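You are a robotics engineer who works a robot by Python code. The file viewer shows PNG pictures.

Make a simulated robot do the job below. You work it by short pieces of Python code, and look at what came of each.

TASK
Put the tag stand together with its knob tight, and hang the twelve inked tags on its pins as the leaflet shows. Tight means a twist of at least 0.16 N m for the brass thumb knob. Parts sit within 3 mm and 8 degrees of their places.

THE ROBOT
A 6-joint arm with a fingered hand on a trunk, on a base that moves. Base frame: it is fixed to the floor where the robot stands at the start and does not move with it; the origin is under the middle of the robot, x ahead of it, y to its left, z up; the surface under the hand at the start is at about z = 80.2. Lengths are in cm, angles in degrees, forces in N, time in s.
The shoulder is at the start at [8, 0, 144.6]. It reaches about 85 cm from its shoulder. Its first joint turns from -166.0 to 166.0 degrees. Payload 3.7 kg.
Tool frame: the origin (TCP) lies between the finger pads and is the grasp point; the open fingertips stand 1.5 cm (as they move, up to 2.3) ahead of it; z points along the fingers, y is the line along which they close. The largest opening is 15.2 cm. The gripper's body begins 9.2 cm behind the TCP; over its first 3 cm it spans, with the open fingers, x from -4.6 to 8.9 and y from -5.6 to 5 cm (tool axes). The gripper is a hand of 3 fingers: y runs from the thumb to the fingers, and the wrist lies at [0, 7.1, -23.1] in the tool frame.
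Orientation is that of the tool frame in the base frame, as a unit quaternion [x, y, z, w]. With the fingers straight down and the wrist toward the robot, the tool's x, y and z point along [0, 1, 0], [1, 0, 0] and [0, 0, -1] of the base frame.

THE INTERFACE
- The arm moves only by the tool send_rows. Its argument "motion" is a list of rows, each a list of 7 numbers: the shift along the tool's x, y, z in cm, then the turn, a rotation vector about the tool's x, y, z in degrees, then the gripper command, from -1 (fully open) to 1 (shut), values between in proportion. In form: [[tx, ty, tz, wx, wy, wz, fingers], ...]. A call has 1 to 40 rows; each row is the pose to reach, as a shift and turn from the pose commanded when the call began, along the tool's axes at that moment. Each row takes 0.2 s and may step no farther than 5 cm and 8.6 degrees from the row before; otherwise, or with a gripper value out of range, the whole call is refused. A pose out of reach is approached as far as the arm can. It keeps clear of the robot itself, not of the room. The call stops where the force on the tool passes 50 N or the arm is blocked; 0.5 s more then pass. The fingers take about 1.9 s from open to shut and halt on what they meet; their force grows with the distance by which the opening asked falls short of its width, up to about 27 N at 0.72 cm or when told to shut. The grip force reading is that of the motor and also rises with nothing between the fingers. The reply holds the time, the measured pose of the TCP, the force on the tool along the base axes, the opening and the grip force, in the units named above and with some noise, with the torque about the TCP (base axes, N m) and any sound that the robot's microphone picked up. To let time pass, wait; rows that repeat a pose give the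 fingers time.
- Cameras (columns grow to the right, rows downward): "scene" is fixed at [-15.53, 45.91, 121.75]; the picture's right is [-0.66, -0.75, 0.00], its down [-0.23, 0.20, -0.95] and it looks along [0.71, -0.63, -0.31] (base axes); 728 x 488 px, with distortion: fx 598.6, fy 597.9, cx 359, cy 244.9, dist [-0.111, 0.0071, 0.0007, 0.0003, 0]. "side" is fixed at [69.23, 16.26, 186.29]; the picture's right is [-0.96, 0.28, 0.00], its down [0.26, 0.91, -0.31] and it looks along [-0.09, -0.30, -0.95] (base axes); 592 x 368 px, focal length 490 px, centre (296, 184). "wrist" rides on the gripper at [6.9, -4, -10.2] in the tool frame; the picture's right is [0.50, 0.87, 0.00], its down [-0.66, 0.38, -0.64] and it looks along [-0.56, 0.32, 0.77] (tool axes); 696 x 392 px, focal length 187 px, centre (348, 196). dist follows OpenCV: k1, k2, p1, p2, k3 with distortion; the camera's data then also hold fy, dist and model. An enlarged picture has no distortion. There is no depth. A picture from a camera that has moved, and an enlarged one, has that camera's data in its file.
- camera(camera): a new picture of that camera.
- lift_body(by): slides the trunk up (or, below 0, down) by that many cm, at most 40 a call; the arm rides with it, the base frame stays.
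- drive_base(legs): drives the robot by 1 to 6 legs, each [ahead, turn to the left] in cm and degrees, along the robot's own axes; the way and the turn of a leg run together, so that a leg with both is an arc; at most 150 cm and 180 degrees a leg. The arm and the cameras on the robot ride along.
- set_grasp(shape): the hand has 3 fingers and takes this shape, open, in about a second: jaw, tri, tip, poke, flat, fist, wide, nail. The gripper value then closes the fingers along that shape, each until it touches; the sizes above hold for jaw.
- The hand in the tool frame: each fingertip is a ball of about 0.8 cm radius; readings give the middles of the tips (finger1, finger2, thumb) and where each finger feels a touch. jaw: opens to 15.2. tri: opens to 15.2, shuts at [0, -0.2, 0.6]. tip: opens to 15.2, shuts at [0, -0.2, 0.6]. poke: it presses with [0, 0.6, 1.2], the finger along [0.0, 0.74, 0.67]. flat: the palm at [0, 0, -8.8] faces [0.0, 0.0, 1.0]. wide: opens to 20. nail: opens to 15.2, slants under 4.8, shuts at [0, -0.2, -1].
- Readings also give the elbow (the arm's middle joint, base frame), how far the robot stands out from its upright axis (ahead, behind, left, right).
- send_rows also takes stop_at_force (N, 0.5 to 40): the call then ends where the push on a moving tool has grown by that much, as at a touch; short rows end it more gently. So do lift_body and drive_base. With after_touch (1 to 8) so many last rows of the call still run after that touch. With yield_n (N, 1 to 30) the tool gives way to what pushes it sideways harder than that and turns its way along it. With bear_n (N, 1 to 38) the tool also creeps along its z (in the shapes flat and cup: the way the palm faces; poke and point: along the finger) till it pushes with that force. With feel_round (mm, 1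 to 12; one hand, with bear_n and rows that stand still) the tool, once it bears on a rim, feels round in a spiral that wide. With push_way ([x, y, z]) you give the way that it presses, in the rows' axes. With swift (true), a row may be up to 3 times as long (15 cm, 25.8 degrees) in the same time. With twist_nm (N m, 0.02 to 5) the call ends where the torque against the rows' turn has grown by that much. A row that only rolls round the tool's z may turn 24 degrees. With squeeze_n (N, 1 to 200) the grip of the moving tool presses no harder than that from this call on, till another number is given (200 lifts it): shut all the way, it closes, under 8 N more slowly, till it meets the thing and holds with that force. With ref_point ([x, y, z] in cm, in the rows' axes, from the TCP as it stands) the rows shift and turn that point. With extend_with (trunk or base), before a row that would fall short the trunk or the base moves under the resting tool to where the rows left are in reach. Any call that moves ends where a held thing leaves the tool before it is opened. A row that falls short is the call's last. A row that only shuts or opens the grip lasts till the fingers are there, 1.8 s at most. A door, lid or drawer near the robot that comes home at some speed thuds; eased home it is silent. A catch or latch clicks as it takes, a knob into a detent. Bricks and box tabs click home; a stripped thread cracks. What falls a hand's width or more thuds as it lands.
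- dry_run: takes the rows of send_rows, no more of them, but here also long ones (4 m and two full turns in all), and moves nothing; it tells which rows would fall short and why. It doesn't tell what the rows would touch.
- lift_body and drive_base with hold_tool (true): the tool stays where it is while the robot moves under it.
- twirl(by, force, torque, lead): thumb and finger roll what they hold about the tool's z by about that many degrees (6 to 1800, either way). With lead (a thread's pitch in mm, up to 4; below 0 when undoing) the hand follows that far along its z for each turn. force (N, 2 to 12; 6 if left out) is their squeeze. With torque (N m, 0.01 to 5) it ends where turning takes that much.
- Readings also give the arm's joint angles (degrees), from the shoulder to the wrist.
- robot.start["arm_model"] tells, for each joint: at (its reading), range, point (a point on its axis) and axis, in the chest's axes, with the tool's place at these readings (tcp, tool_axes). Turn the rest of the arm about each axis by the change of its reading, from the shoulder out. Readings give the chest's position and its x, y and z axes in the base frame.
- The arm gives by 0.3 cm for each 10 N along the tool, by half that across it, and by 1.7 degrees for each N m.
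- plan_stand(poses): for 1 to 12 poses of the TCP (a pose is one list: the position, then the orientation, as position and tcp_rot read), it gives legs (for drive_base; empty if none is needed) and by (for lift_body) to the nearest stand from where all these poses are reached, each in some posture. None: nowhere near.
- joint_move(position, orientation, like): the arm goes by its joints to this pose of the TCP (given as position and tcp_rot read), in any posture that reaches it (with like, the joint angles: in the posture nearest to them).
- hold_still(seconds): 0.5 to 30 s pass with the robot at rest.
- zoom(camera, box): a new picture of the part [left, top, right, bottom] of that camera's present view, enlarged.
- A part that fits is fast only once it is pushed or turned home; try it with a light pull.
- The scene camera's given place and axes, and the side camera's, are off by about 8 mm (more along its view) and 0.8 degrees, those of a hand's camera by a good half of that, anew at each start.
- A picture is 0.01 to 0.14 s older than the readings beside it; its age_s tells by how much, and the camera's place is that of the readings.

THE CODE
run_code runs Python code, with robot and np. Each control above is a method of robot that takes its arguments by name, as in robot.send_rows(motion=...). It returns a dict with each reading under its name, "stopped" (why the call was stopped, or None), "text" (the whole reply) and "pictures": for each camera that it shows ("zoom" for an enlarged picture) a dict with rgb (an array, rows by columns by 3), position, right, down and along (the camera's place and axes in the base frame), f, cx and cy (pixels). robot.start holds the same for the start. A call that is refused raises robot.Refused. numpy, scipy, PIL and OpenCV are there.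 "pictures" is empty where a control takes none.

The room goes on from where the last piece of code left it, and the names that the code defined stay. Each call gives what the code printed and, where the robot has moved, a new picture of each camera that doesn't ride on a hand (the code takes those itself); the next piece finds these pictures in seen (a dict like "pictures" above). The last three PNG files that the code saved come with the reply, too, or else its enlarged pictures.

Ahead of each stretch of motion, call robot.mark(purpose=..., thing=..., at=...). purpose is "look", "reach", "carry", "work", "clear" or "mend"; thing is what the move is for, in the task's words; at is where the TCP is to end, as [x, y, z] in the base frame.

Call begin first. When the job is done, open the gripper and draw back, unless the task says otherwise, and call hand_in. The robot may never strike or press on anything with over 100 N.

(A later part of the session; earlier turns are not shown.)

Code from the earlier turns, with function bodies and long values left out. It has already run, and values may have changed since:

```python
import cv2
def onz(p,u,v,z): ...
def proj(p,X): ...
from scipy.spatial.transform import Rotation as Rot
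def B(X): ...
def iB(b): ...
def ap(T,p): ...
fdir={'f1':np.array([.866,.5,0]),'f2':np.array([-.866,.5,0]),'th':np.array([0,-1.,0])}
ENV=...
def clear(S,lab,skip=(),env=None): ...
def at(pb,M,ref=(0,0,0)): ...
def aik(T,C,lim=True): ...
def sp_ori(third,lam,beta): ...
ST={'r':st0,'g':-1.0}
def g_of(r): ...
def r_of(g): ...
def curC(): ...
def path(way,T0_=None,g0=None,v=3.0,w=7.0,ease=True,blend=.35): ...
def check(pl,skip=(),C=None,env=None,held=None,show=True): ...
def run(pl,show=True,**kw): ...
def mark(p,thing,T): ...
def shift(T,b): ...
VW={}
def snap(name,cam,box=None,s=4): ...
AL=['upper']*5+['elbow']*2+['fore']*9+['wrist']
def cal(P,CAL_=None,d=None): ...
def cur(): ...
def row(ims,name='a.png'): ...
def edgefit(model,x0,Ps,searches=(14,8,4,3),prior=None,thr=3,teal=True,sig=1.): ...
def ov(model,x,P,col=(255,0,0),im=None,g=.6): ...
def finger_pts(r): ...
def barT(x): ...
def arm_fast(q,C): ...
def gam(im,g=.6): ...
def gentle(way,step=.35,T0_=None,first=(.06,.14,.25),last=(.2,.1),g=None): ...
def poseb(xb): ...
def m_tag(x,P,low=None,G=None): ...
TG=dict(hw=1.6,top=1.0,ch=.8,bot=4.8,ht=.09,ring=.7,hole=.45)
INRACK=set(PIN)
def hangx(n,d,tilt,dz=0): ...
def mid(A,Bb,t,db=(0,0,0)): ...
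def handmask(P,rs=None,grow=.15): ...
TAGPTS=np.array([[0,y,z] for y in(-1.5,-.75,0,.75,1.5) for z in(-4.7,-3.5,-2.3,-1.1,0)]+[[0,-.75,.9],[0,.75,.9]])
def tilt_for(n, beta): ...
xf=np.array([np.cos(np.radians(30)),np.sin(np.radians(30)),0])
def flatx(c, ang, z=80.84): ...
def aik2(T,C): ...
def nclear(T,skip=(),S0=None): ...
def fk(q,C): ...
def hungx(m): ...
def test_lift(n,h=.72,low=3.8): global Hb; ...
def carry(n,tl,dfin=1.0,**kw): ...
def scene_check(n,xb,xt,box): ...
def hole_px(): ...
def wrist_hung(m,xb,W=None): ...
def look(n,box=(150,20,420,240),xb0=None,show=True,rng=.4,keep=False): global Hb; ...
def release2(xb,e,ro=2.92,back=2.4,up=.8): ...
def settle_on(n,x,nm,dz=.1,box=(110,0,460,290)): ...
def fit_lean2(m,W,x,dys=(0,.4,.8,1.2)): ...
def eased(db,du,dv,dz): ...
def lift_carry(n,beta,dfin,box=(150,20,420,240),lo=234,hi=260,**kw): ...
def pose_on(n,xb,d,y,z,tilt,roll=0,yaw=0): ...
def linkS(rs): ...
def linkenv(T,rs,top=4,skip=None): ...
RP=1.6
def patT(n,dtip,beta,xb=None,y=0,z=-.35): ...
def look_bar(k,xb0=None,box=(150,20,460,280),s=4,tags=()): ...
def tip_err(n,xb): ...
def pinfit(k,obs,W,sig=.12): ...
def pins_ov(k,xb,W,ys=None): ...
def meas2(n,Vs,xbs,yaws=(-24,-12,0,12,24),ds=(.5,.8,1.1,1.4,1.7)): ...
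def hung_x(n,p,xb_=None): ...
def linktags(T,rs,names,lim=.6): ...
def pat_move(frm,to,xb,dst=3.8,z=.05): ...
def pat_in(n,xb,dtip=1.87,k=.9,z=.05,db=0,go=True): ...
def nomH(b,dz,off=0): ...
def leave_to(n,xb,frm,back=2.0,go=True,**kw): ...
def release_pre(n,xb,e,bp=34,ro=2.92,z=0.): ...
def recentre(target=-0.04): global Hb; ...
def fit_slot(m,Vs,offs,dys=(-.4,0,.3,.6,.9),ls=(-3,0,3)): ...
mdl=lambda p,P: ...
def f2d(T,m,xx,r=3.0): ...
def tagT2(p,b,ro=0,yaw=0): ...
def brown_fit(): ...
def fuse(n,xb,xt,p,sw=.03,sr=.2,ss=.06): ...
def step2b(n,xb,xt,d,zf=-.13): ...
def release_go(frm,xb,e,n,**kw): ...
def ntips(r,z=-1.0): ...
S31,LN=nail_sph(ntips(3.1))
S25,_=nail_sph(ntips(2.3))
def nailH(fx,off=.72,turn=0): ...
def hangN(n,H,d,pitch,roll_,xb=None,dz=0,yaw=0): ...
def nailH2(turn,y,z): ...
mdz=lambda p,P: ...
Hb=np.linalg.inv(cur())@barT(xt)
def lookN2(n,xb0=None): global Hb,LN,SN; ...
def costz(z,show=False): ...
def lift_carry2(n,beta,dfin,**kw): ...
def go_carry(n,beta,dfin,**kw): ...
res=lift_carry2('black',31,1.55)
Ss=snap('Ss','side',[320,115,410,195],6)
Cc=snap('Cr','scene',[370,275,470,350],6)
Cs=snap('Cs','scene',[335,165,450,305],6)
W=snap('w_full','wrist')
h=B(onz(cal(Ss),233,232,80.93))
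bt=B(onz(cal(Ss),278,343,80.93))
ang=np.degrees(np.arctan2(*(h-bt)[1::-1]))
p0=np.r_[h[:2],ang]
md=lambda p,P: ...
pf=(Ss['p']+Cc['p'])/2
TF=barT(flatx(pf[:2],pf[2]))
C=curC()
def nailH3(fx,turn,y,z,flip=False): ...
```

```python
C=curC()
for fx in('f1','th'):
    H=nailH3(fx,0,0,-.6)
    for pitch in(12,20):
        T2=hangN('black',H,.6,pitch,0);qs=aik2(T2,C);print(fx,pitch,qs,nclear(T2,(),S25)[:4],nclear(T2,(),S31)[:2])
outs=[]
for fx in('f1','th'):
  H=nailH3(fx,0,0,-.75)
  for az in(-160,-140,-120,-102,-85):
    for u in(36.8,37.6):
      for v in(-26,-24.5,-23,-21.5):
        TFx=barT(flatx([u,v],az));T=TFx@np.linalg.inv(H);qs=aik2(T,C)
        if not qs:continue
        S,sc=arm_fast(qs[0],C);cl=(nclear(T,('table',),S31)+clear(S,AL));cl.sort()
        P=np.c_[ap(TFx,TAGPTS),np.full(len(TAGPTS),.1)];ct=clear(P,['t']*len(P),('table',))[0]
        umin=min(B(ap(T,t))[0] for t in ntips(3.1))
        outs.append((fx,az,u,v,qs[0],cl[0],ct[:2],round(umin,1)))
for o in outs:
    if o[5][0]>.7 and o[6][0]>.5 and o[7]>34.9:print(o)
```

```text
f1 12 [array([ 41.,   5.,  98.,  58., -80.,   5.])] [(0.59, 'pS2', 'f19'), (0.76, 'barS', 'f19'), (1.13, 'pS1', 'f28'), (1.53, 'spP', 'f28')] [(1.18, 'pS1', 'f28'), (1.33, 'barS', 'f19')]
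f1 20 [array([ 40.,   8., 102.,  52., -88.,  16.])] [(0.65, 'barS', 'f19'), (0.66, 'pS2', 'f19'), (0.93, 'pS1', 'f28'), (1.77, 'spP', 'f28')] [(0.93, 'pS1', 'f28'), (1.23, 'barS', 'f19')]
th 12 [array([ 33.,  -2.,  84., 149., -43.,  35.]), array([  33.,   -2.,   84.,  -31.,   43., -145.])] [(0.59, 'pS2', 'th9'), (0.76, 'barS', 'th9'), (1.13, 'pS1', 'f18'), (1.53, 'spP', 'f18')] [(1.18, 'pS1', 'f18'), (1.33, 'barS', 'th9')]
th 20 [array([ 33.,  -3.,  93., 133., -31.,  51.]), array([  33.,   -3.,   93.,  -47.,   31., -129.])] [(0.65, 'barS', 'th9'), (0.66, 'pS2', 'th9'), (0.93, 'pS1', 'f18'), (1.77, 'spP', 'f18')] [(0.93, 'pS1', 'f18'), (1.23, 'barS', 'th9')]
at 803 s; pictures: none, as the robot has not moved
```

```python
for o in sorted(outs,key=lambda o:-min(o[5][0],o[6][0]))[:24]:print(o)
for uv in((200,0),(535,478)):print('board edge',B(onz(cal(Ss),*uv,80.75)))
```

```text
('th', -85, 36.8, -26, array([  14.,   17.,   65.,  -40.,  -71., -100.]), (2.49, 'pL4', 'f22'), (3.25, 'hbrown'), np.float64(33.9))
('th', -85, 37.6, -26, array([ 14.,  19.,  62., -40., -71., -99.]), (1.83, 'pL4', 'f21'), (3.25, 'hbrown'), np.float64(34.7))
('th', -85, 36.8, -24.5, array([ 12.,  16.,  66., -40., -73., -98.]), (2.15, 'hpurple', 'f26'), (1.75, 'hbrown'), np.float64(33.9))
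('th', -85, 37.6, -24.5, array([ 12.,  18.,  63., -40., -72., -98.]), (1.92, 'hpurple', 'f26'), (1.75, 'hbrown'), np.float64(34.7))
('th', -102, 36.8, -24.5, array([ 11.,  21.,  58., -40., -82., -83.]), (1.39, 'red', 'f24'), (1.7, 'hbrown'), np.float64(34.7))
('th', -102, 36.8, -26, array([ 13.,  22.,  57., -41., -80., -84.]), (1.16, 'red', 'f24'), (3.18, 'hbrown'), np.float64(34.7))
('th', -102, 37.6, -24.5, array([ 11.,  23.,  55., -41., -81., -82.]), (0.64, 'red', 'f24'), (1.66, 'hbrown'), np.float64(35.5))
('f1', -120, 36.8, -24.5, array([ 25.,  10.,  75.,  22., -50., 145.]), (0.46, 'red', 'th4'), (1.75, 'hbrown'), np.float64(35.6))
('th', -120, 36.8, -24.5, array([ 12.,  27.,  48., -38., -90., -67.]), (0.46, 'red', 'f24'), (1.75, 'hbrown'), np.float64(35.6))
('th', -102, 37.6, -26, array([ 13.,  24.,  54., -41., -79., -83.]), (0.37, 'red', 'f24'), (3.16, 'hbrown'), np.float64(35.5))
('th', -102, 36.8, -23, array([  9.,  21.,  59., -40., -84., -82.]), (1.96, 'hpurple', 'f26'), (0.31, 'hbrown'), np.float64(34.7))
('f1', -120, 36.8, -23, array([ 23.,   9.,  77.,  20., -50., 148.]), (0.67, 'red', 'th4'), (0.25, 'hbrown'), np.float64(35.6))
('th', -120, 36.8, -23, array([ 10.,  26.,  49., -37., -91., -66.]), (0.67, 'red', 'f24'), (0.25, 'hbrown'), np.float64(35.6))
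('th', -85, 36.8, -23, array([ 10.,  16.,  67., -40., -74., -97.]), (1.19, 'hpurple', 'f26'), (0.25, 'hbrown'), np.float64(33.9))
('th', -85, 37.6, -23, array([  9.,  17.,  64., -40., -74., -96.]), (0.8, 'hpurple', 'f27'), (0.25, 'hbrown'), np.float64(34.7))
('th', -102, 37.6, -23, array([  9.,  22.,  56., -40., -83., -81.]), (1.58, 'hbrown', 'f18'), (0.16, 'hbrown'), np.float64(35.5))
('f1', -160, 36.8, -24.5, array([  18.,   10.,   74.,  -18.,  -48., -151.]), (0.08, 'orange', 'th4'), (3.96, 'hbrown'), np.float64(34.6))
('f1', -120, 36.8, -26, array([ 28.,  11.,  73.,  23., -50., 142.]), (-0.01, 'orange', 'th4'), (3.25, 'hbrown'), np.float64(35.6))
('th', -120, 36.8, -26, array([ 14.,  28.,  46., -38., -88., -68.]), (-0.01, 'orange', 'f24'), (3.25, 'hbrown'), np.float64(35.6))
('f1', -120, 37.6, -23, array([ 23.,  10.,  75.,  20., -49., 148.]), (-0.12, 'red', 'th4'), (0.25, 'hbrown'), np.float64(36.4))
('th', -120, 37.6, -23, array([ 10.,  29.,  45., -37., -90., -65.]), (-0.12, 'red', 'f24'), (0.25, 'hbrown'), np.float64(36.4))
('f1', -120, 36.8, -21.5, array([ 21.,   8.,  78.,  18., -49., 151.]), (0.09, 'hbrown', 'f29'), (-0.19, 'hbrown'), np.float64(35.6))
('f1', -102, 36.8, -21.5, array([ 24.,   9.,  76.,  31., -58., 127.]), (0.21, 'orange', 'cam'), (-0.19, 'hbrown'), np.float64(34.7))
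('th', -120, 36.8, -21.5, array([  8.,  26.,  50., -37., -93., -65.]), (0.09, 'hbrown', 'f19'), (-0.19, 'hbrown'), np.float64(35.6))
board edge [ 32.73 -41.77  80.75]
board edge [ 32.78 -18.6   80.75]
at 803 s; pictures: none, as the robot has not moved
```

```python
ims=[]
for P in(snap('Ss2','side',[320,115,430,240],5),snap('Cr2','scene',[340,275,470,390],5)):
    im=gam(P['rgb'],.8).copy()
    for u,c in((33,(255,0,0)),(34,(0,255,0)),(35,(0,0,255))):
        for v in np.arange(-40,-10,1.):
            uv=proj(cal(P),iB(np.array([u,v,80.75])));cv2.circle(im,(int(uv[0]),int(uv[1])),1,c,-1)
    ims.append(im)
row(ims,'a.png')
```

```text
at 803 s; pictures: a.png
```

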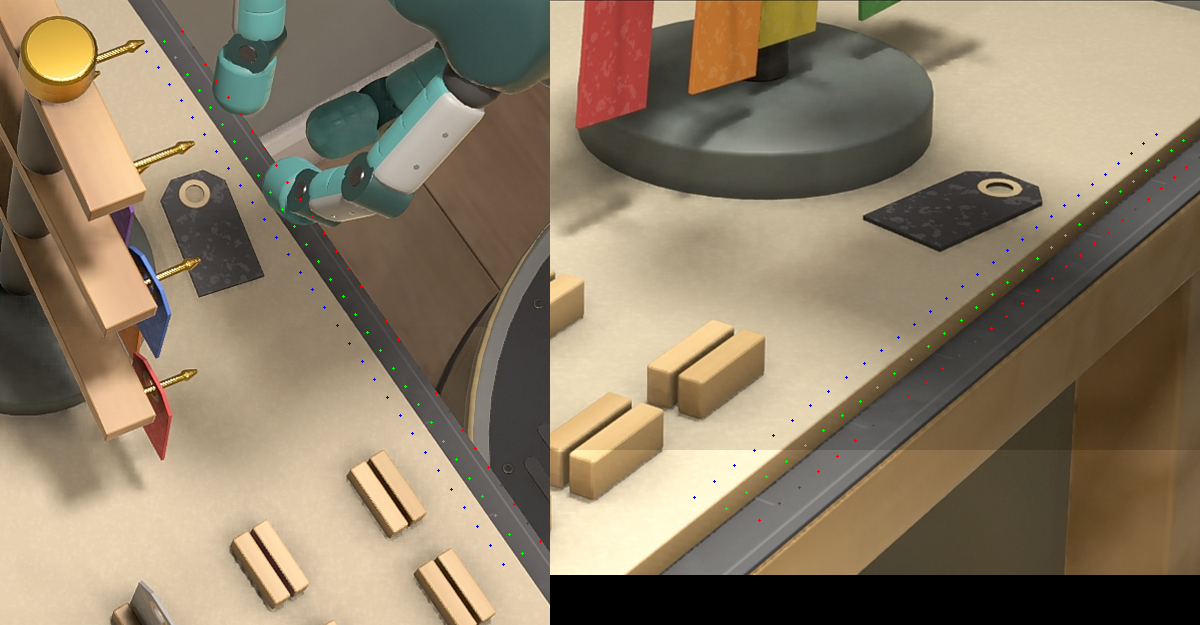

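```python
H=nailH3('f1',0,0,-.75)
for az in(-170,180,165,150):
  for u,v in((37.5,-23),(37.5,-22),(37.3,-21.3)):
    TFx=barT(flatx([u,v],az));T=TFx@np.linalg.inv(H);qs=aik2(T,C)
    if qs:
        S,sc=arm_fast(qs[0],C);cl=(nclear(T,('table',),S31)+clear(S,AL));cl.sort()
        P=np.c_[ap(TFx,TAGPTS),np.full(len(TAGPTS),.1)];print(az,u,v,qs[0],cl[:2],clear(P,['t']*len(P),('table',))[0],round(min(B(ap(T,t))[0] for t in ntips(3.1)),1))
P1=np.r_[fdir['f1'][:2]*RP,.6]
def dragT(u,v,yaw,z=81.59,b=19):return at(np.array([u,v,z]),sp_ori('f1',180+yaw,b),P1)
for yaw0 in(25,40,55):
    o=[]
    for t in np.linspace(0,1,5):
        T=dragT(37.15+.35*t,-32.7+10.5*t,yaw0-85*t);q=aik(T,C);o.append((None if q is None else q.round(),linkenv(T,[RP]*3,1,skip=('table',))[0]))
    print(yaw0);[print('   ',a) for a in o]
```

```text
-170 37.5 -23 [  14.   12.   72.  -28.  -53. -134.] [(0.12, 'hbrown', 'f27'), (0.32, 'orange', 'th4')] (2.95, 'hpurple', 't') 35.2
-170 37.5 -22 [  12.   12.   73.  -29.  -54. -132.] [(-0.29, 'hbrown', 'f28'), (0.47, 'orange', 'th4')] (2.04, 'hpurple', 't') 35.2
-170 37.3 -21.3 [  11.   11.   74.  -29.  -55. -131.] [(-0.59, 'hbrown', 'f29'), (0.76, 'orange', 'th4')] (1.54, 'hbrown', 't') 35.0
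180 37.5 -23 [  13.   14.   70.  -33.  -58. -122.] [(0.65, 'base', 'th6'), (1.03, 'hbrown', 'f27')] (3.57, 'hbrown', 't') 35.1
180 37.5 -22 [  11.   13.   70.  -34.  -59. -120.] [(0.48, 'hbrown', 'f28'), (1.04, 'hpurple', 'f27')] (2.57, 'hbrown', 't') 35.2
180 37.3 -21.3 [  10.   13.   71.  -34.  -60. -120.] [(-0.01, 'hbrown', 'f29'), (1.24, 'hpurple', 'f27')] (1.87, 'hbrown', 't') 34.9
165 37.5 -23 [  11.   17.   65.  -39.  -67. -106.] [(0.91, 'hpurple', 'f26'), (1.36, 'base', 'th6')] (3.05, 'base', 't') 35.2
165 37.5 -22 [  10.   16.   66.  -39.  -68. -105.] [(0.22, 'hpurple', 'f27'), (1.59, 'hbrown', 'f29')] (2.62, 'hbrown', 't') 35.2
165 37.3 -21.3 [   9.   16.   67.  -39.  -69. -104.] [(0.21, 'hpurple', 'f27'), (0.91, 'hbrown', 'f29')] (1.92, 'hbrown', 't') 35.0
150 37.5 -23 [ 11.  20.  59. -41. -75. -92.] [(1.56, 'pL4', 'palm'), (1.92, 'hpurple', 'f27')] (2.8, 'base', 't') 35.5
150 37.5 -22 [  9.  20.  60. -41. -76. -91.] [(0.93, 'hpurple', 'f27'), (1.72, 'pL4', 'palm')] (2.77, 'hbrown', 't') 35.5
150 37.3 -21.3 [  8.  19.  61. -41. -77. -91.] [(0.31, 'hpurple', 'f27'), (1.66, 'hbrown', 'f19')] (2.07, 'hbrown', 't') 35.3
25
    (array([ 39.,  11.,  72.,  26., -36., 167.]), (0.08, 'base', 'tht'))
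    (array([  29.,    6.,   79.,  -17.,  -35., -138.]), (0.46, 'base', 'tht'))
    (array([ 18.,   7.,  78., -44., -52., -97.]), (1.55, 'base', 'thm'))
    (array([  8.,  11.,  72., -52., -74., -73.]), (1.57, 'pL4', 'f2p'))
    (array([  3.,  19.,  60., -50., -92., -54.]), (1.21, 'hbrown', 'f1m'))
40
    (array([ 43.,  15.,  67.,  43., -45., 142.]), (-0.05, 'base', 'tht'))
    (None, (0.17, 'base', 'tht'))
    (array([  22.,    5.,   81.,  -30.,  -40., -119.]), (1.03, 'base', 'thm'))
    (array([ 11.,   7.,  78., -49., -61., -87.]), (2.47, 'pL4', 'f2p'))
    (array([  4.,  13.,  69., -52., -82., -66.]), (1.79, 'hbrown', 'f1m'))
55
    (array([ 45.,  20.,  58.,  51., -56., 124.]), (0.04, 'base', 'tht'))
    (array([ 38.,  10.,  74.,  34., -40., 156.]), (0.18, 'base', 'tht'))
    (array([  28.,    4.,   81.,   -6.,  -34., -151.]), (0.81, 'base', 'thm'))
    (array([  16.,    4.,   82.,  -40.,  -48., -104.]), (2.2, 'base', 'thm'))
    (array([  6.,   8.,  76., -51., -70., -78.]), (2.39, 'hbrown', 'f1m'))
at 803 s; pictures: none, as the robot has not moved
```

```python
RD=1.2;P1=np.r_[fdir['f1'][:2]*RD,.6];BD=24
for yaw0 in(0,8):
    print(yaw0)
    for t in np.linspace(0,1,6):
        T=dragT(37.15+.35*t,-32.7+9.5*t,yaw0-88*t,b=BD);q=aik(T,C);TFx=barT(flatx([37.15+.35*t,-32.7+9.5*t],-102.5-88*t));P=np.c_[ap(TFx,TAGPTS),np.full(len(TAGPTS),.1)]
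        a=None
        if q is not None:S,sc=arm_fast(q,C);a=(clear(S,AL)[0],round(sc,1))
        print('   ',None if q is None else q.round(),linkenv(T,[RD]*3,2,skip=('table',)),clear(P,['t']*len(P),('table',))[0],a)
```

```text
0
    [  33.    6.   77.  -15.  -28. -137.] [(1.47, 'base', 'tht'), (2.89, 'pL1', 'thp')] (2.13, 'base', 't') ((13.99, 'pS2', 'wrist'), 10.4)
    [ 23.   5.  78. -45. -43. -96.] [(1.42, 'base', 'f2t'), (2.9, 'pL3', 'f2p')] (2.0, 'base', 't') ((12.68, 'pS2', 'wrist'), 10.5)
    [ 14.   8.  74. -55. -63. -74.] [(1.65, 'base', 'f2t'), (2.27, 'orange', 'f2p')] (2.02, 'base', 't') ((11.45, 'pM3', 'wrist'), 11.0)
    [  8.  14.  65. -56. -81. -58.] [(1.68, 'orange', 'f2p'), (2.06, 'base', 'f2m')] (2.1, 'base', 't') ((10.86, 'pM3', 'wrist'), 11.9)
    [  4.  23.  51. -52. -95. -42.] [(1.58, 'orange', 'f2p'), (1.66, 'pL4', 'f2p')] (2.41, 'base', 't') ((10.34, 'blue', 'wrist'), 13.1)
    [   3.   36.   27.  -42. -101.  -21.] [(0.89, 'hbrown', 'f1m'), (1.49, 'pL4', 'f2p')] (3.05, 'base', 't') ((9.75, 'blue', 'wrist'), 14.7)
8
    [  37.    6.   76.    5.  -27. -160.] [(1.22, 'base', 'tht'), (2.41, 'pL1', 'thp')] (2.13, 'base', 't') ((14.32, 'pS1', 'wrist'), 10.5)
    [  27.    4.   79.  -36.  -36. -109.] [(1.53, 'base', 'tht'), (3.43, 'pL3', 'f2p')] (2.0, 'base', 't') ((13.4, 'pS2', 'wrist'), 10.3)
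    [ 17.   6.  77. -53. -55. -81.] [(1.94, 'base', 'f2t'), (2.76, 'orange', 'f2p')] (2.02, 'base', 't') ((12.27, 'pM3', 'wrist'), 10.7)
    [  9.  11.  70. -56. -75. -64.] [(2.12, 'orange', 'f2p'), (2.26, 'pL4', 'f2p')] (2.1, 'base', 't') ((11.62, 'pM3', 'wrist'), 11.4)
    [  4.  19.  59. -54. -91. -49.] [(1.62, 'pL4', 'f2p'), (1.97, 'orange', 'f2p')] (2.41, 'base', 't') ((11.34, 'blue', 'wrist'), 12.5)
    [   2.   29.   41.  -47. -101.  -31.] [(0.91, 'hbrown', 'f1m'), (1.44, 'pL4', 'f2p')] (3.05, 'base', 't') ((10.77, 'blue', 'wrist'), 13.9)
at 803 s; pictures: none, as the robot has not moved
```

```python
Y0=3;hx=pf[:2]+np.array([0,.05])
Th=dragT(hx[0],hx[1],Y0,z=81.59+1.5,b=BD)
w1=shift(mid(cur(),Th,.3),[-.6,0,0])
pl=path([(w1,g_of(RD)),(shift(Th,[0,0,2.5]),g_of(RD)),(Th,g_of(RD))],v=3.0);pl+=[pl[-1]]
o,bad=check(pl);print([linkenv(T,[r_of(g)]*3,1,skip=())[0] for T,g in pl])
if not bad and o[0][0]>.6:
    mark('mend','black tag',dragT(hx[0],hx[1],Y0,b=BD));r=run(pl);print(r['fingertips'])
    W=snap('w_flat','wrist',[290,100,450,250],6);handmask(W,grow=0);W['tc']=ap(np.linalg.inv(TF),cal(W)['position'])
    p,info=edgefit(mdz,np.r_[pf,80.9],[W],searches=(16,8,5,3),prior=[.5,.5,3,.08],teal=False);print(p,info,B(ap(cur(),np.array(r['fingertips'][0]))))
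    Cc=snap('Cr','scene',[370,275,470,350],6);row([ov(mdz,p,W,g=.7),gam(Cc['rgb'],.7)])
```

```text
rows 10 unreach [] clear [(1.1, 'table', 'f1', 8), (1.34, 'base', 'th', 8), (2.29, 'pL1', 'th', 7), (2.48, 'pS1', 'th', 0), (2.69, 'pM2', 'th', 2)]
  qmin [  20.    0.   81.  -26.  -68. -147.] qmax [  35.    5.  121.   -6.  -31. -125.] maxstep [3. 2. 7. 4. 5. 5.]
[(2.44, 'pS1', 'thm'), (2.97, 'pS1', 'thm'), (3.01, 'pM2', 'tht'), (3.04, 'pM1', 'thm'), (2.68, 'pM1', 'thp'), (2.98, 'pL2', 'tht'), (2.26, 'pL1', 'thm'), (2.03, 'pL1', 'thp'), (1.46, 'table', 'f1t'), (1.46, 'table', 'f1t')]
t 804.8 B [ 38.03 -32.77  84.25] F [0.46 0.18 0.  ] open 0.69 gf 0.2 q [34.9, 5.0, 0.0, 81.6, -6.3, -31.5, -147.0] zc 142.66 ["joints allow a turn about the tool's z of: [340.0, -10.0]", 'stops so far: 1']
[[1.01, 0.51, 0.57], [-1.05, 0.56, 0.63], [-0.05, -1.21, 0.58]]
[  37.15  -32.53 -102.32   80.85] (50, 54, 0.36) [ 37.2  -32.78  83.2 ]
at 805 s; pictures: scene, side, a.png
```

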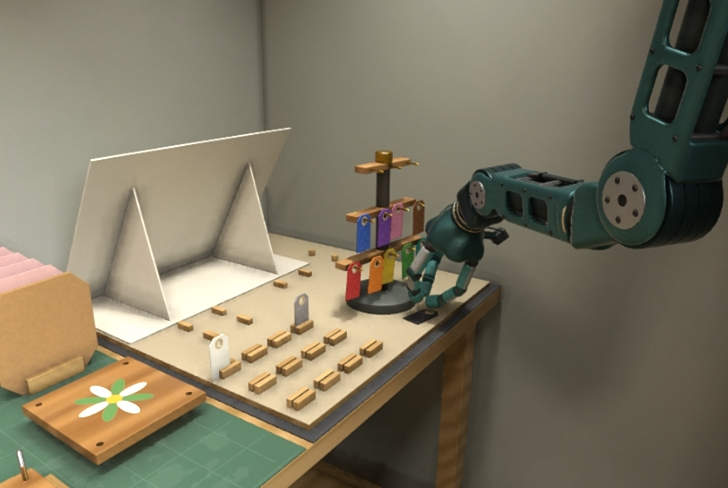

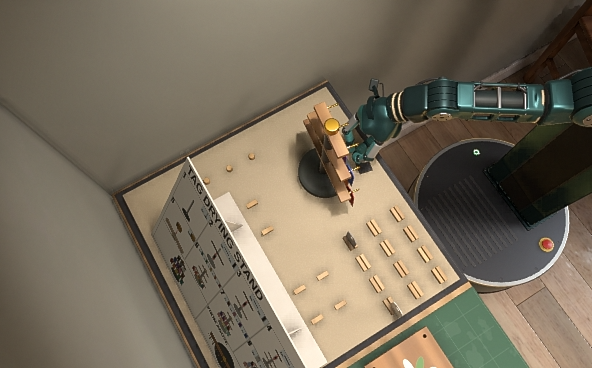

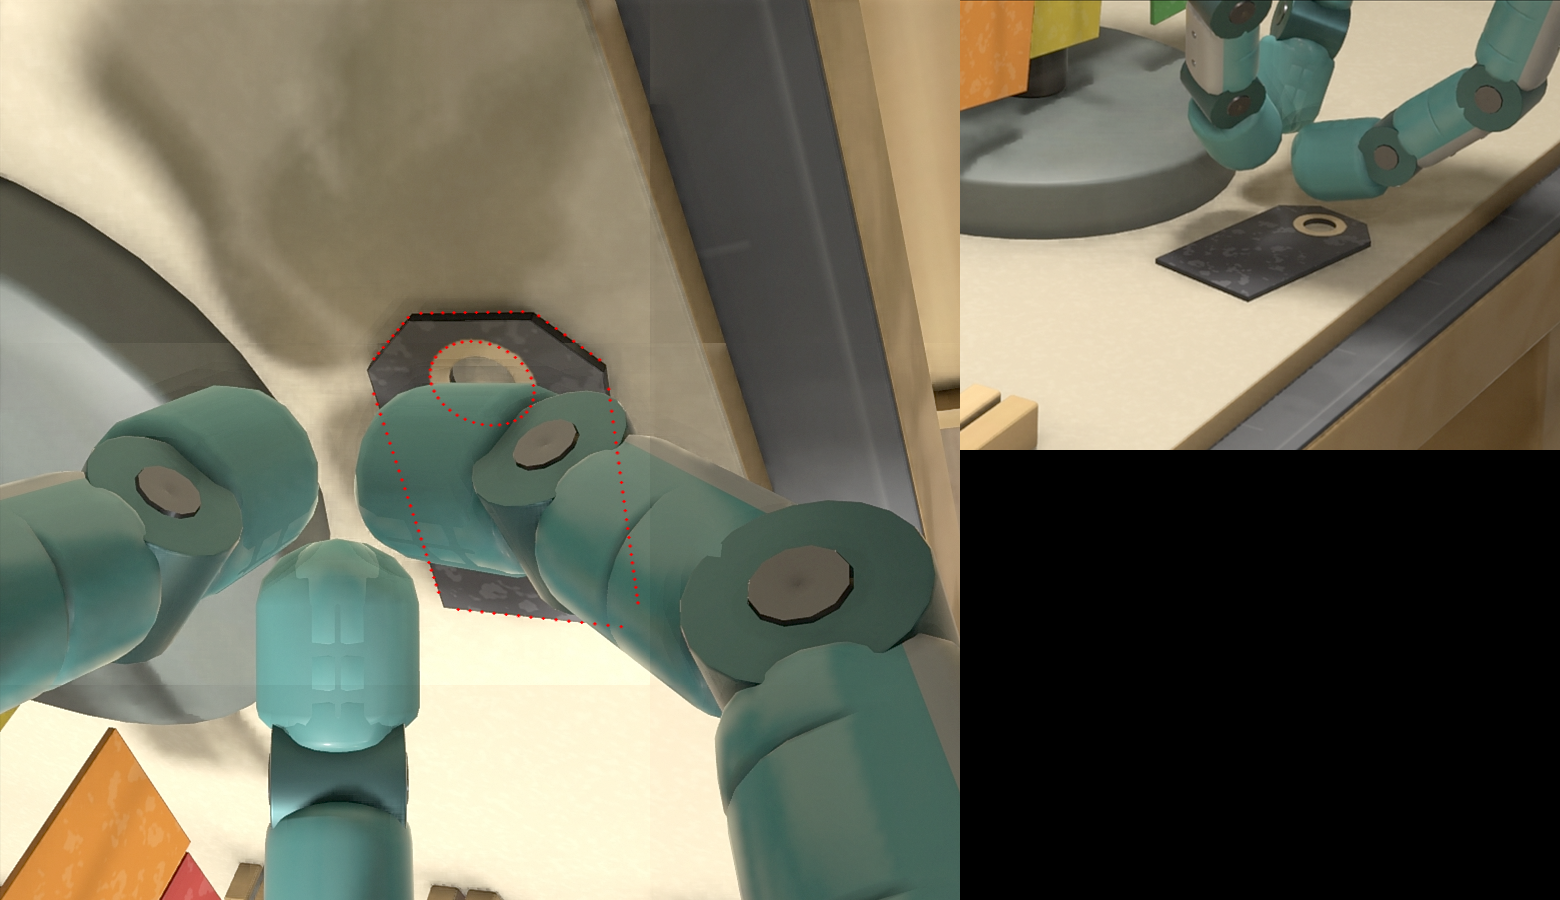

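```python
hx=np.array([37.15,-32.53]);P1=np.array([1.02,.55,.58])
for b,yaw0 in((16,5),(16,10),(18,8)):
    print(b,yaw0)
    for t in np.linspace(0,1,5):
        T=dragT(hx[0]+.35*t,hx[1]+9.4*t,yaw0-88*t,b=b,z=81.62);q=aik(T,C)
        print('   ',None if q is None else q.round(),linkenv(T,[RD]*3,2,skip=('table',)),[round(B(ap(T,t_))[2],2) for t_ in np.array(ST['r']['fingertips'])])
```

```text
16 5
    [  32.    9.   75.  -12.  -36. -146.] [(1.02, 'base', 'thm'), (2.05, 'pL1', 'thp')] [np.float64(81.64), np.float64(82.06), np.float64(82.12)]
    [  22.    9.   76.  -40.  -51. -104.] [(1.5, 'base', 'f2t'), (2.49, 'pL3', 'f2p')] [np.float64(81.64), np.float64(82.06), np.float64(82.12)]
    [ 14.  13.  70. -50. -72. -78.] [(1.54, 'orange', 'f2p'), (1.76, 'base', 'f2m')] [np.float64(81.64), np.float64(82.06), np.float64(82.12)]
    [  8.  21.  58. -49. -90. -58.] [(1.2, 'orange', 'f2p'), (1.64, 'pL4', 'f2p')] [np.float64(81.64), np.float64(82.06), np.float64(82.12)]
    [   6.   31.   41.  -41. -101.  -36.] [(1.42, 'pL4', 'f2p'), (1.48, 'hbrown', 'f1m')] [np.float64(81.64), np.float64(82.06), np.float64(82.12)]
16 10
    [  34.   10.   75.   -4.  -35. -157.] [(0.81, 'base', 'thm'), (1.79, 'pL1', 'thp')] [np.float64(81.64), np.float64(82.06), np.float64(82.12)]
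    [  23.    8.   77.  -36.  -47. -111.] [(1.36, 'base', 'thm'), (2.84, 'pL3', 'f2p')] [np.float64(81.64), np.float64(82.06), np.float64(82.12)]
    [ 14.  12.  72. -49. -68. -83.] [(1.83, 'orange', 'f2p'), (2.0, 'base', 'f2m')] [np.float64(81.64), np.float64(82.06), np.float64(82.12)]
    [  9.  19.  62. -50. -87. -62.] [(1.45, 'orange', 'f2p'), (1.54, 'pL4', 'f2p')] [np.float64(81.64), np.float64(82.06), np.float64(82.12)]
    [   6.   28.   46.  -43. -100.  -41.] [(1.3, 'pL4', 'f2p'), (1.51, 'hbrown', 'f1m')] [np.float64(81.64), np.float64(82.06), np.float64(82.12)]
18 8
    [  34.    9.   76.   -5.  -33. -154.] [(0.99, 'base', 'thm'), (2.04, 'pL1', 'thp')] [np.float64(81.64), np.float64(82.12), np.float64(82.18)]
    [  23.    8.   77.  -39.  -47. -106.] [(1.52, 'base', 'tht'), (2.86, 'pL3', 'f2p')] [np.float64(81.64), np.float64(82.12), np.float64(82.18)]
    [ 14.  11.  72. -51. -68. -79.] [(1.88, 'orange', 'f2p'), (1.99, 'base', 'f2m')] [np.float64(81.64), np.float64(82.12), np.float64(82.18)]
    [  8.  19.  61. -51. -88. -58.] [(1.51, 'orange', 'f2p'), (1.59, 'pL4', 'f2p')] [np.float64(81.64), np.float64(82.12), np.float64(82.18)]
    [   5.   29.   44.  -43. -101.  -37.] [(1.33, 'hbrown', 'f1m'), (1.34, 'pL4', 'f2p')] [np.float64(81.64), np.float64(82.12), np.float64(82.18)]
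at 805 s; pictures: none, as the robot has not moved
```

```python
BD=16;Y0=5
Ta=dragT(hx[0],hx[1],Y0,b=BD,z=82.2);Tb_=dragT(hx[0],hx[1],Y0,b=BD,z=81.2)
pl=[(mid(cur(),Ta,t),ST['g']) for t in(.3,.7,1)]+gentle([Tb_],T0_=Ta,step=.13,first=(.2,.17),last=())
r=run(pl,stop_at_force=2.2);print(r.get('touch'),[B(ap(cur(),np.array(t))).round(2) for t in r['fingertips']])
Cc=snap('Cr','scene',[370,275,470,350],6);W=snap('w_flat','wrist',[290,100,450,250],5);row([gam(W['rgb'],.7),gam(Cc['rgb'],.7)])
```

```text
t 806.6 B [ 38.07 -32.44  82.95] F [-0.5   0.45  1.  ] open 0.72 gf 0.1 q [32.2, 9.1, 0.0, 76.9, -11.7, -37.2, -146.6] zc 142.66 ['touch: [[0.71, 0.66, 1.59], -, -]', "joints allow a turn about the tool's z of: [340.0, -10.0]", 'stops so far: 1', "stopped in row 6: the force on the tool changed by as much as was asked; the commanded pose now lies on the row's line, as far along as the tool got"]
[[0.71, 0.66, 1.59], None, None] [array([ 37.21, -32.67,  82.05]), array([ 38.83, -31.38,  82.47]), array([ 39.  , -33.48,  82.53])]
at 807 s; pictures: scene, side, a.png
```

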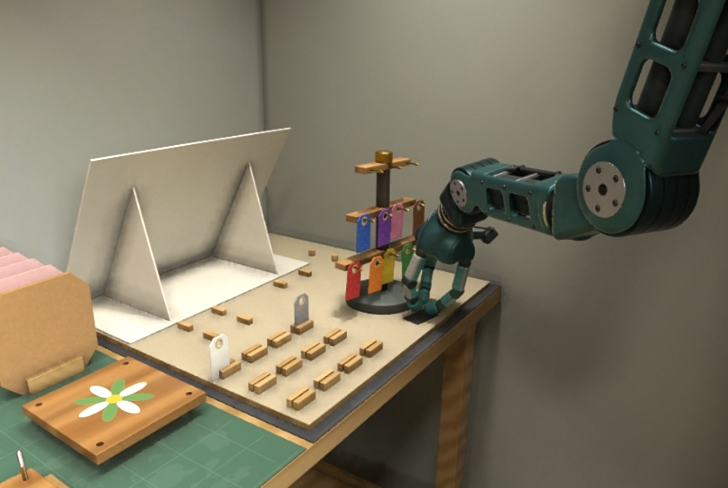

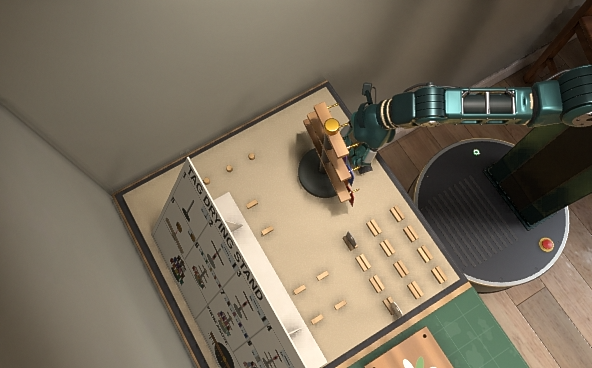

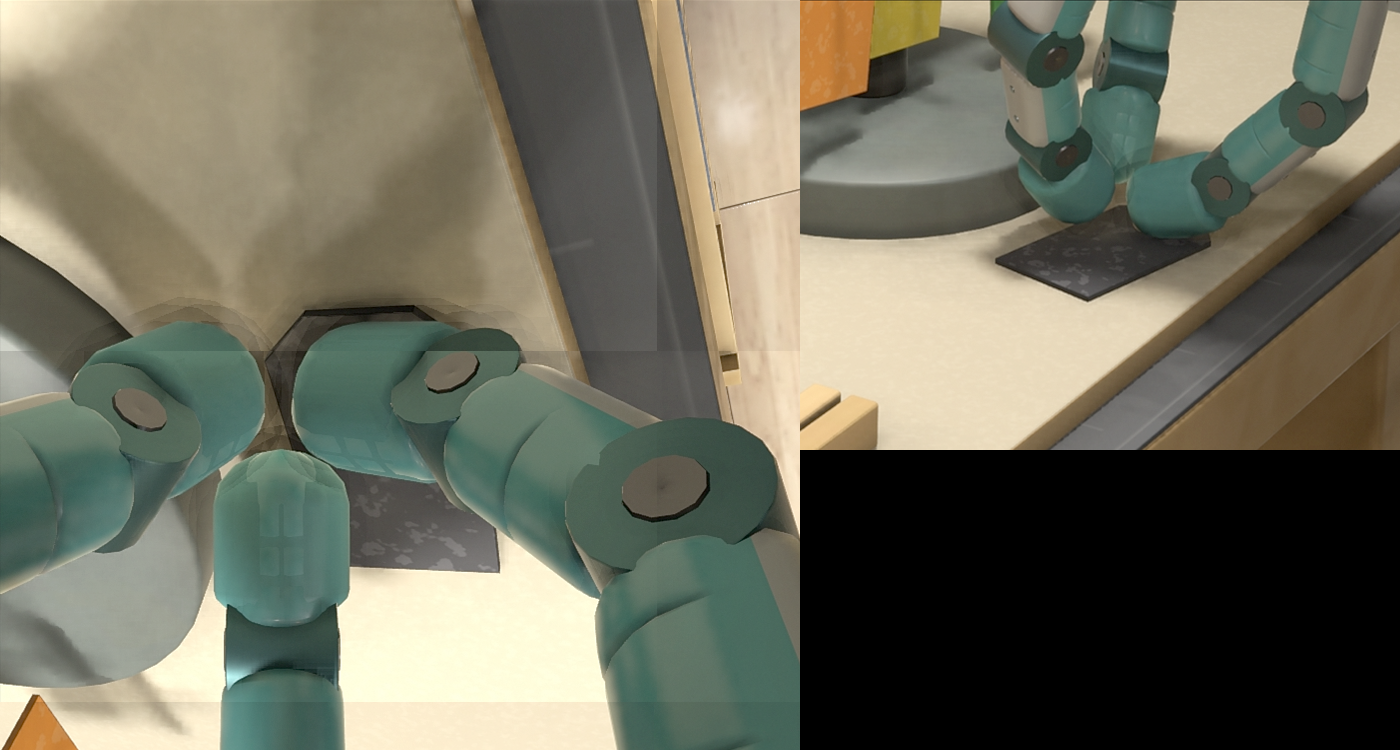

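```python
Tc0=cur();c0=np.array([37.15,-32.55,81.0]);print(B(ap(Tc0,np.array(ST['r']['touch'][0]))))
def drag_at(t,T0=None,c=None,dxy=(.35,9.4),rot=-88):
    T0=Tc0 if T0 is None else T0;c=c0 if c is None else c
    Rz=Rot.from_euler('z',rot*t,degrees=True).as_matrix();T=T0.copy();T[:3,:3]=Rz@T0[:3,:3];T[:3,3]=iB(c+np.r_[np.array(dxy)*t,0])+Rz@(T0[:3,3]-iB(c));return T
ts=[0,0,.02,.06,.12,.18,.24,.29,.32]
pl=[(drag_at(t),ST['g']) for t in ts]
pw=[float(a) for a in Tc0[:3,:3].T@np.array([0,0,-1.])]
mark('mend','black tag',drag_at(1))
r=run(pl,bear_n=2.5,push_way=pw);print(r.get('touch'),[B(ap(cur(),np.array(t))).round(2) for t in r['fingertips']])
Cc=snap('Cr','scene',[360,280,460,360],6);W=snap('w_flat','wrist',[290,100,450,250],5);row([gam(W['rgb'],.7),gam(Cc['rgb'],.7)])
```

```text
[ 37.64 -32.35  81.12]
t 808.9 B [ 37.99 -29.96  83.04] F [-0.71 -0.32  3.7 ] open 0.68 gf 0.0 q [19.4, 9.7, 0.0, 76.1, -44.0, -57.9, -96.5] zc 142.57 ['touch: [[0.9, 0.48, 1.66], -, -]', "joints allow a turn about the tool's z of: [300.0, -50.0]", 'stops so far: 1']
[[0.9, 0.48, 1.66], None, None] [array([ 37.19, -29.53,  82.16]), array([ 39.23, -29.18,  82.59]), array([ 38.38, -31.1 ,  82.65])]
at 809 s; pictures: scene, side, a.png
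```

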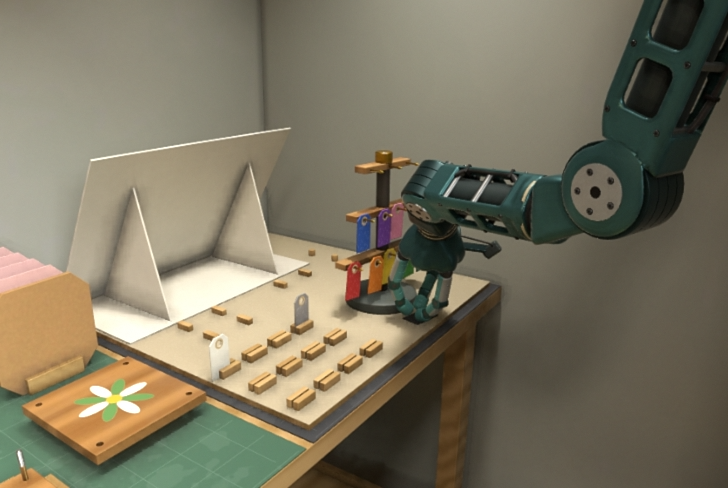

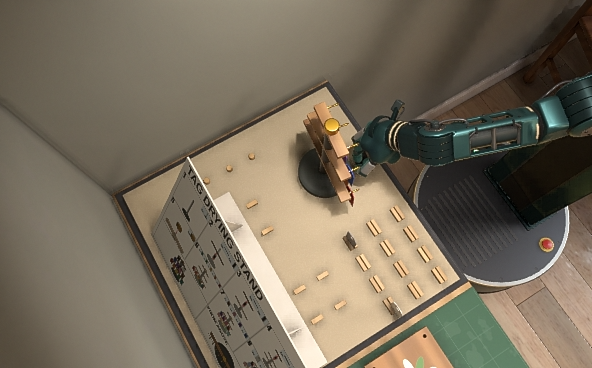

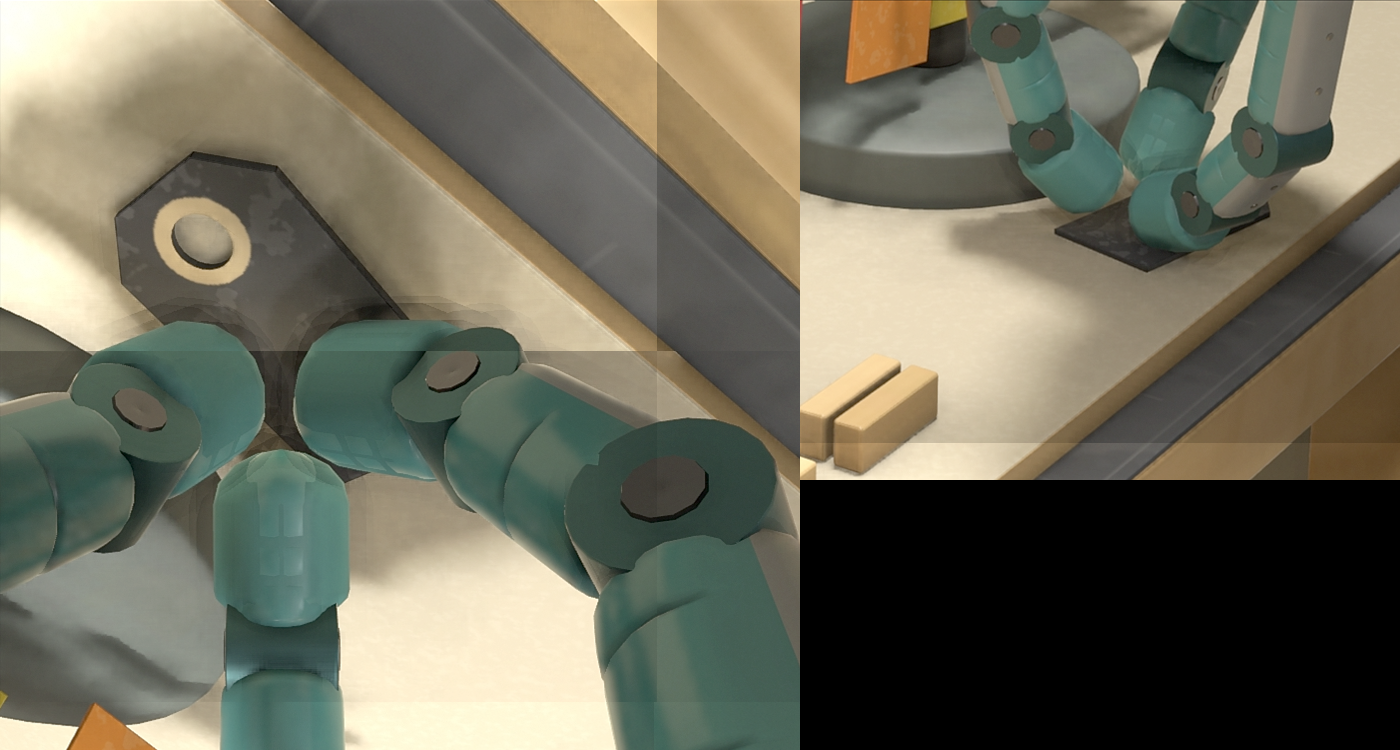

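```python
print(finger_pts(1.2)[[4,7,-1]],finger_pts(3.)[[4,7,-1]])
for b in(16,24,28,32,36,40):
    dn=np.array([np.sin(np.radians(b)),np.cos(np.radians(b))]);t=np.array([1.15,.57]);j=finger_pts(1.15)[7]
    print(b,'nail %.2f'%(np.array([-.16,1.05])@dn),'ball .8 rear %.2f'%((j-t)@dn*.6+.85),'joint %.2f'%((j-t)@dn+.85))
res_=[]
for fx in('f1','th'):
  for turn in(-8,-4,0,4,8):
    H=nailH3(fx,turn,0,-.75)
    for u in(36.6,37.,37.4):
      for v in(-24.6,-24,-23.4):
        TFx=barT(flatx([u,v],-102.5));T=TFx@np.linalg.inv(H);qs=aik2(T,C)
        if not qs:continue
        S,sc=arm_fast(qs[0],C);cl=(nclear(T,('table',),S31)+clear(S,AL));cl.sort()
        res_.append((cl[0][0],fx,turn,u,v,qs[0],cl[:2],round(min(B(ap(T,t))[0] for t in ntips(3.1)),1)))
for fx in('f1','th'):
    for o in sorted([o for o in res_ if o[1]==fx and o[-1]>34.75],key=lambda o:-o[0])[:5]:print(o[1:])
H=nailH3('th',0,0,-.6);Tpk=barT(flatx([37.2,-24],-102.5))@np.linalg.inv(H)
qa=aik(shift(Tpk,[-.4,0,5]),C)
for pit,ro in((12,0),(8,0),(16,-10)):
    qb=aik2(hangN('black',H,5.4,pit,ro),C);print(pit,ro,qa.round(),qb)
qb=aik2(hangN('black',H,5.4,12,0),C)[0]
for t in np.linspace(0,1,9):T=fk(qa+(qb-qa)*t,C)[0];print(B(T[:3,3]).round(1),B(T[:3,2]).round(2))
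```

```text
[[ 5.07 -4.03]
 [ 2.85 -0.9 ]
 [ 1.58  0.63]] [[ 5.9  -4.2 ]
 [ 4.35 -1.  ]
 [ 3.25  0.8 ]]
16 nail 0.97 ball .8 rear 0.28 joint -0.11
24 nail 0.89 ball .8 rear 0.45 joint 0.18
28 nail 0.85 ball .8 rear 0.54 joint 0.33
32 nail 0.81 ball .8 rear 0.63 joint 0.48
36 nail 0.76 ball .8 rear 0.72 joint 0.63
40 nail 0.70 ball .8 rear 0.81 joint 0.79
('f1', -8, 36.6, -23.4, array([ 26.,   9.,  76.,  28., -54., 134.]), [(0.62, 'purple', 'cam'), (0.76, 'orange', 'cam')], np.float64(34.8))
('f1', -8, 36.6, -24, array([ 27.,  10.,  75.,  28., -55., 133.]), [(0.55, 'purple', 'cam'), (0.76, 'orange', 'cam')], np.float64(34.8))
('f1', -8, 36.6, -24.6, array([ 27.,  10.,  74.,  29., -55., 132.]), [(0.49, 'purple', 'cam'), (0.82, 'pL2', 'cam')], np.float64(34.8))
('f1', -8, 37.0, -23.4, array([ 25.,  10.,  75.,  28., -54., 134.]), [(0.22, 'purple', 'cam'), (0.44, 'orange', 'cam')], np.float64(35.2))
('f1', -8, 37.0, -24, array([ 26.,  11.,  74.,  28., -54., 133.]), [(0.16, 'purple', 'cam'), (0.44, 'orange', 'cam')], np.float64(35.2))
('th', 8, 37.4, -24, array([ 11.,  20.,  60., -41., -78., -89.]), [(1.9, 'red', 'f24'), (2.09, 'pL4', 'palm')], np.float64(35.0))
('th', 4, 37.4, -23.4, array([ 10.,  21.,  58., -41., -81., -85.]), [(1.85, 'red', 'f24'), (1.94, 'hpurple', 'f27')], np.float64(35.1))
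('th', 0, 37.0, -23.4, array([ 10.,  21.,  58., -40., -83., -81.]), [(1.68, 'red', 'f24'), (2.18, 'pL4', 'f21')], np.float64(34.9))
('th', 8, 37.4, -23.4, array([ 10.,  20.,  60., -41., -79., -88.]), [(1.64, 'hpurple', 'f27'), (2.15, 'pL4', 'palm')], np.float64(35.0))
('th', 8, 37.4, -24.6, array([ 11.,  21.,  59., -41., -77., -89.]), [(1.52, 'red', 'f24'), (1.74, 'pL4', 'f21')], np.float64(35.0))
12 0 [ 11.  19.  73. -40. -92. -90.] [array([ 38.,  -9.,  91., 144., -45.,  41.]), array([  38.,   -9.,   91.,  -36.,   45., -139.])]
8 0 [ 11.  19.  73. -40. -92. -90.] [array([ 37.,  -8.,  86., 150., -51.,  36.]), array([  37.,   -8.,   86.,  -30.,   51., -144.])]
16 -10 [ 11.  19.  73. -40. -92. -90.] [array([ 40.,  -9.,  95., 128., -46.,  48.]), array([  40.,   -9.,   95.,  -52.,   46., -132.])]
[ 36.9 -23.4  85.8] [ 0.  0. -1.]
[ 40.7 -17.3  83.9] [ 0.33  0.3  -0.9 ]
[ 44.6 -13.   86. ] [ 0.63  0.44 -0.64]
[ 47.7 -11.9  90.6] [ 0.86  0.37 -0.35]
[ 49.  -14.1  95.5] [ 0.98  0.16 -0.14]
[ 48.5 -18.1  99.1] [ 0.99 -0.09 -0.08]
[ 46.5 -22.2 101.1] [ 0.96 -0.24 -0.14]
[ 43.7 -25.4 102.1] [ 0.94 -0.26 -0.22]
[ 40.6 -27.6 103.4] [ 0.96 -0.18 -0.21]
at 809 s; pictures: none, as the robot has not moved
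```

```python
Cc=snap('Cr','scene',[360,280,460,360],6);W=VW['w_flat'];handmask(W,grow=0);W['tc']=ap(np.linalg.inv(TF),cal(W)['position'])
p,info=edgefit(mdz,np.r_[pf,80.9],[W],searches=(16,8,5,3),prior=[.5,.5,3,.08],teal=False);print(p,info)
ctr=B(ap(barT(flatx([37.15,-32.6],-102.5)),np.array([0,0,-2.1])));print(ctr)
def backT(c,yaw,b,z):
    d=np.array([np.cos(np.radians(180+yaw)),np.sin(np.radians(180+yaw))]);p_=np.array(c[:2])-d*.9;return dragT(p_[0],p_[1],yaw,z=z,b=b)
for yaw in(-15,-25,-40):
    print(yaw)
    for t in(0,.5,1):
        T=backT(ctr[:2]+np.array([.15,8.8])*t,yaw,42,81.78);q=aik(T,C);a=None
        if q is not None:S,sc=arm_fast(q,C);a=(clear(S,AL)[0],round(sc,1))
        print('   ',None if q is None else q.round(),linkenv(T,[RD]*3,4,skip=()),a)
```

```text
[  37.6   -32.55 -102.78   80.24] (40, 45, 0.54)
[ 37.6  -30.55  80.84]
-15
    [ 25.  -1.  74. -76. -25. -58.] [(-0.09, 'table', 'f1m'), (0.68, 'base', 'f2t'), (3.14, 'orange', 'f2m'), (3.46, 'pL3', 'f2p')] ((14.8, 'table', 'wrist'), 9.7)
    [ 16.  -3.  77. -77. -33. -54.] [(-0.09, 'table', 'f1m'), (2.27, 'base', 'tht'), (3.91, 'orange', 'f2t'), (3.96, 'pL4', 'f2p')] ((14.77, 'table', 'wrist'), 9.4)
    [  6.  -5.  79. -77. -42. -50.] [(-0.09, 'table', 'f1m'), (2.36, 'hbrown', 'f1m'), (3.11, 'hpurple', 'f2m'), (4.92, 'base', 'thm')] ((14.73, 'table', 'wrist'), 9.2)
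-25
    [ 19.   1.  72. -77. -40. -50.] [(-0.09, 'table', 'f1m'), (0.47, 'base', 'f2t'), (2.75, 'pL3', 'f2p'), (2.77, 'orange', 'f2m')] ((13.96, 'table', 'wrist'), 10.0)
    [ 10.  -1.  75. -77. -48. -48.] [(-0.09, 'table', 'f1m'), (2.33, 'base', 'tht'), (3.24, 'pL4', 'f2p'), (3.47, 'orange', 'f2m')] ((13.93, 'table', 'wrist'), 9.7)
    [  1.  -2.  75. -75. -57. -45.] [(-0.09, 'table', 'f1m'), (1.95, 'hbrown', 'f1m'), (3.17, 'hpurple', 'f2m'), (5.01, 'red', 'f2m')] ((13.9, 'table', 'wrist'), 9.6)
-40
    [ 12.   6.  66. -76. -60. -43.] [(-0.09, 'table', 'f1m'), (0.34, 'base', 'f2t'), (1.88, 'pL3', 'f2p'), (2.25, 'orange', 'f2p')] ((12.91, 'table', 'wrist'), 10.7)
    [  4.   5.  67. -74. -68. -41.] [(-0.09, 'table', 'f1m'), (2.34, 'pL4', 'f2p'), (2.45, 'base', 'f2t'), (2.93, 'orange', 'f2m')] ((12.9, 'table', 'wrist'), 10.6)
    [ -5.   5.  67. -72. -75. -38.] [(-0.09, 'table', 'f1m'), (1.18, 'hbrown', 'f1m'), (3.53, 'hpurple', 'f2m'), (4.5, 'pL4', 'f2p')] ((12.88, 'table', 'wrist'), 10.6)
at 809 s; pictures: 3276_zoom.png, 3277_zoom.png
```

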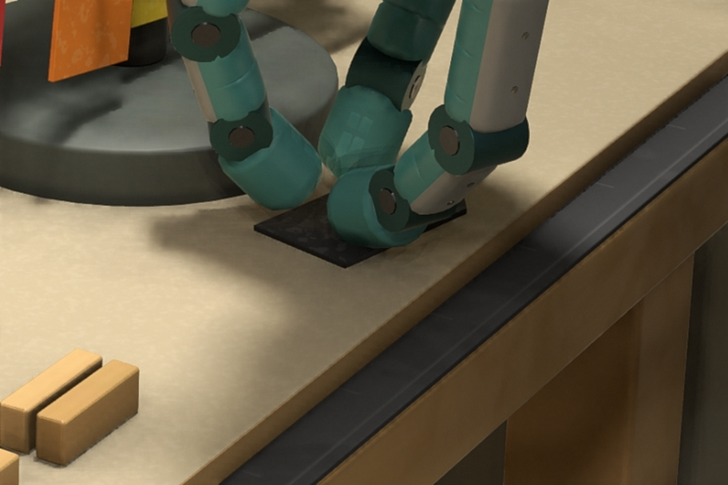

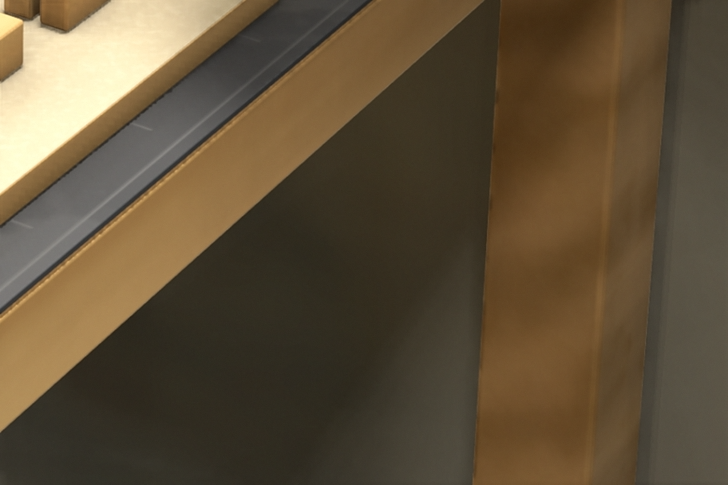

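```python
YB=-52;BB=40
Tt=dragT(38.05,-31.35,YB,z=81.8,b=BB);Tu=shift(Tt,[0,0,.75])
print(linkenv(Tt,[RD]*3,4,skip=('table',)),aik(Tt,C),aik(shift(Tt,[.15,8.8,0]),C),linkenv(shift(Tt,[.15,8.8,0]),[RD]*3,3,skip=('table',)))
Tc_=cur();pl=path([(shift(mid(Tc_,Tu,.1),[0,0,.5]),None),(shift(mid(Tc_,Tu,.6),[0,0,.4]),None),(Tu,None)],v=1.0,w=7)
print([linkenv(T,[RD]*3,1,skip=())[0] for T,g in pl])
if min(linkenv(T,[RD]*3,1,skip=('table',))[0][0] for T,g in pl+[(Tt,0)])>.45:
    r=run(pl)
    r=run(gentle([shift(Tt,[0,0,-.45])],step=.13,first=(.2,.17),last=()),stop_at_force=2.2);print(r.get('touch'),[B(ap(cur(),np.array(t))).round(2) for t in r['fingertips']])
    if r.get('touch') and r['touch'][0]:print(B(ap(cur(),np.array(r['touch'][0]))))
    Cc=snap('Cr','scene',[360,280,460,360],6);W=snap('w_flat','wrist',[290,100,450,250],5);row([gam(W['rgb'],.7),gam(Cc['rgb'],.7)])
```

```text
[(0.38, 'base', 'f2t'), (1.43, 'pL3', 'f2p'), (1.54, 'orange', 'f2p'), (2.88, 'pL2', 'f2p')] [  8.97  12.2   59.13 -71.37 -73.56 -39.19] [ -5.8   11.79  59.73 -67.47 -86.75 -34.39] [(0.63, 'hbrown', 'f1m'), (3.39, 'pL4', 'f2p'), (3.97, 'red', 'f2p')]
[(0.89, 'table', 'f1t'), (1.04, 'table', 'f1t'), (1.07, 'table', 'f1t'), (1.0, 'base', 'f2t'), (0.84, 'base', 'f2t'), (0.75, 'base', 'f2t'), (0.72, 'base', 'f2t')]
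at 809 s; pictures: none, as the robot has not moved
```

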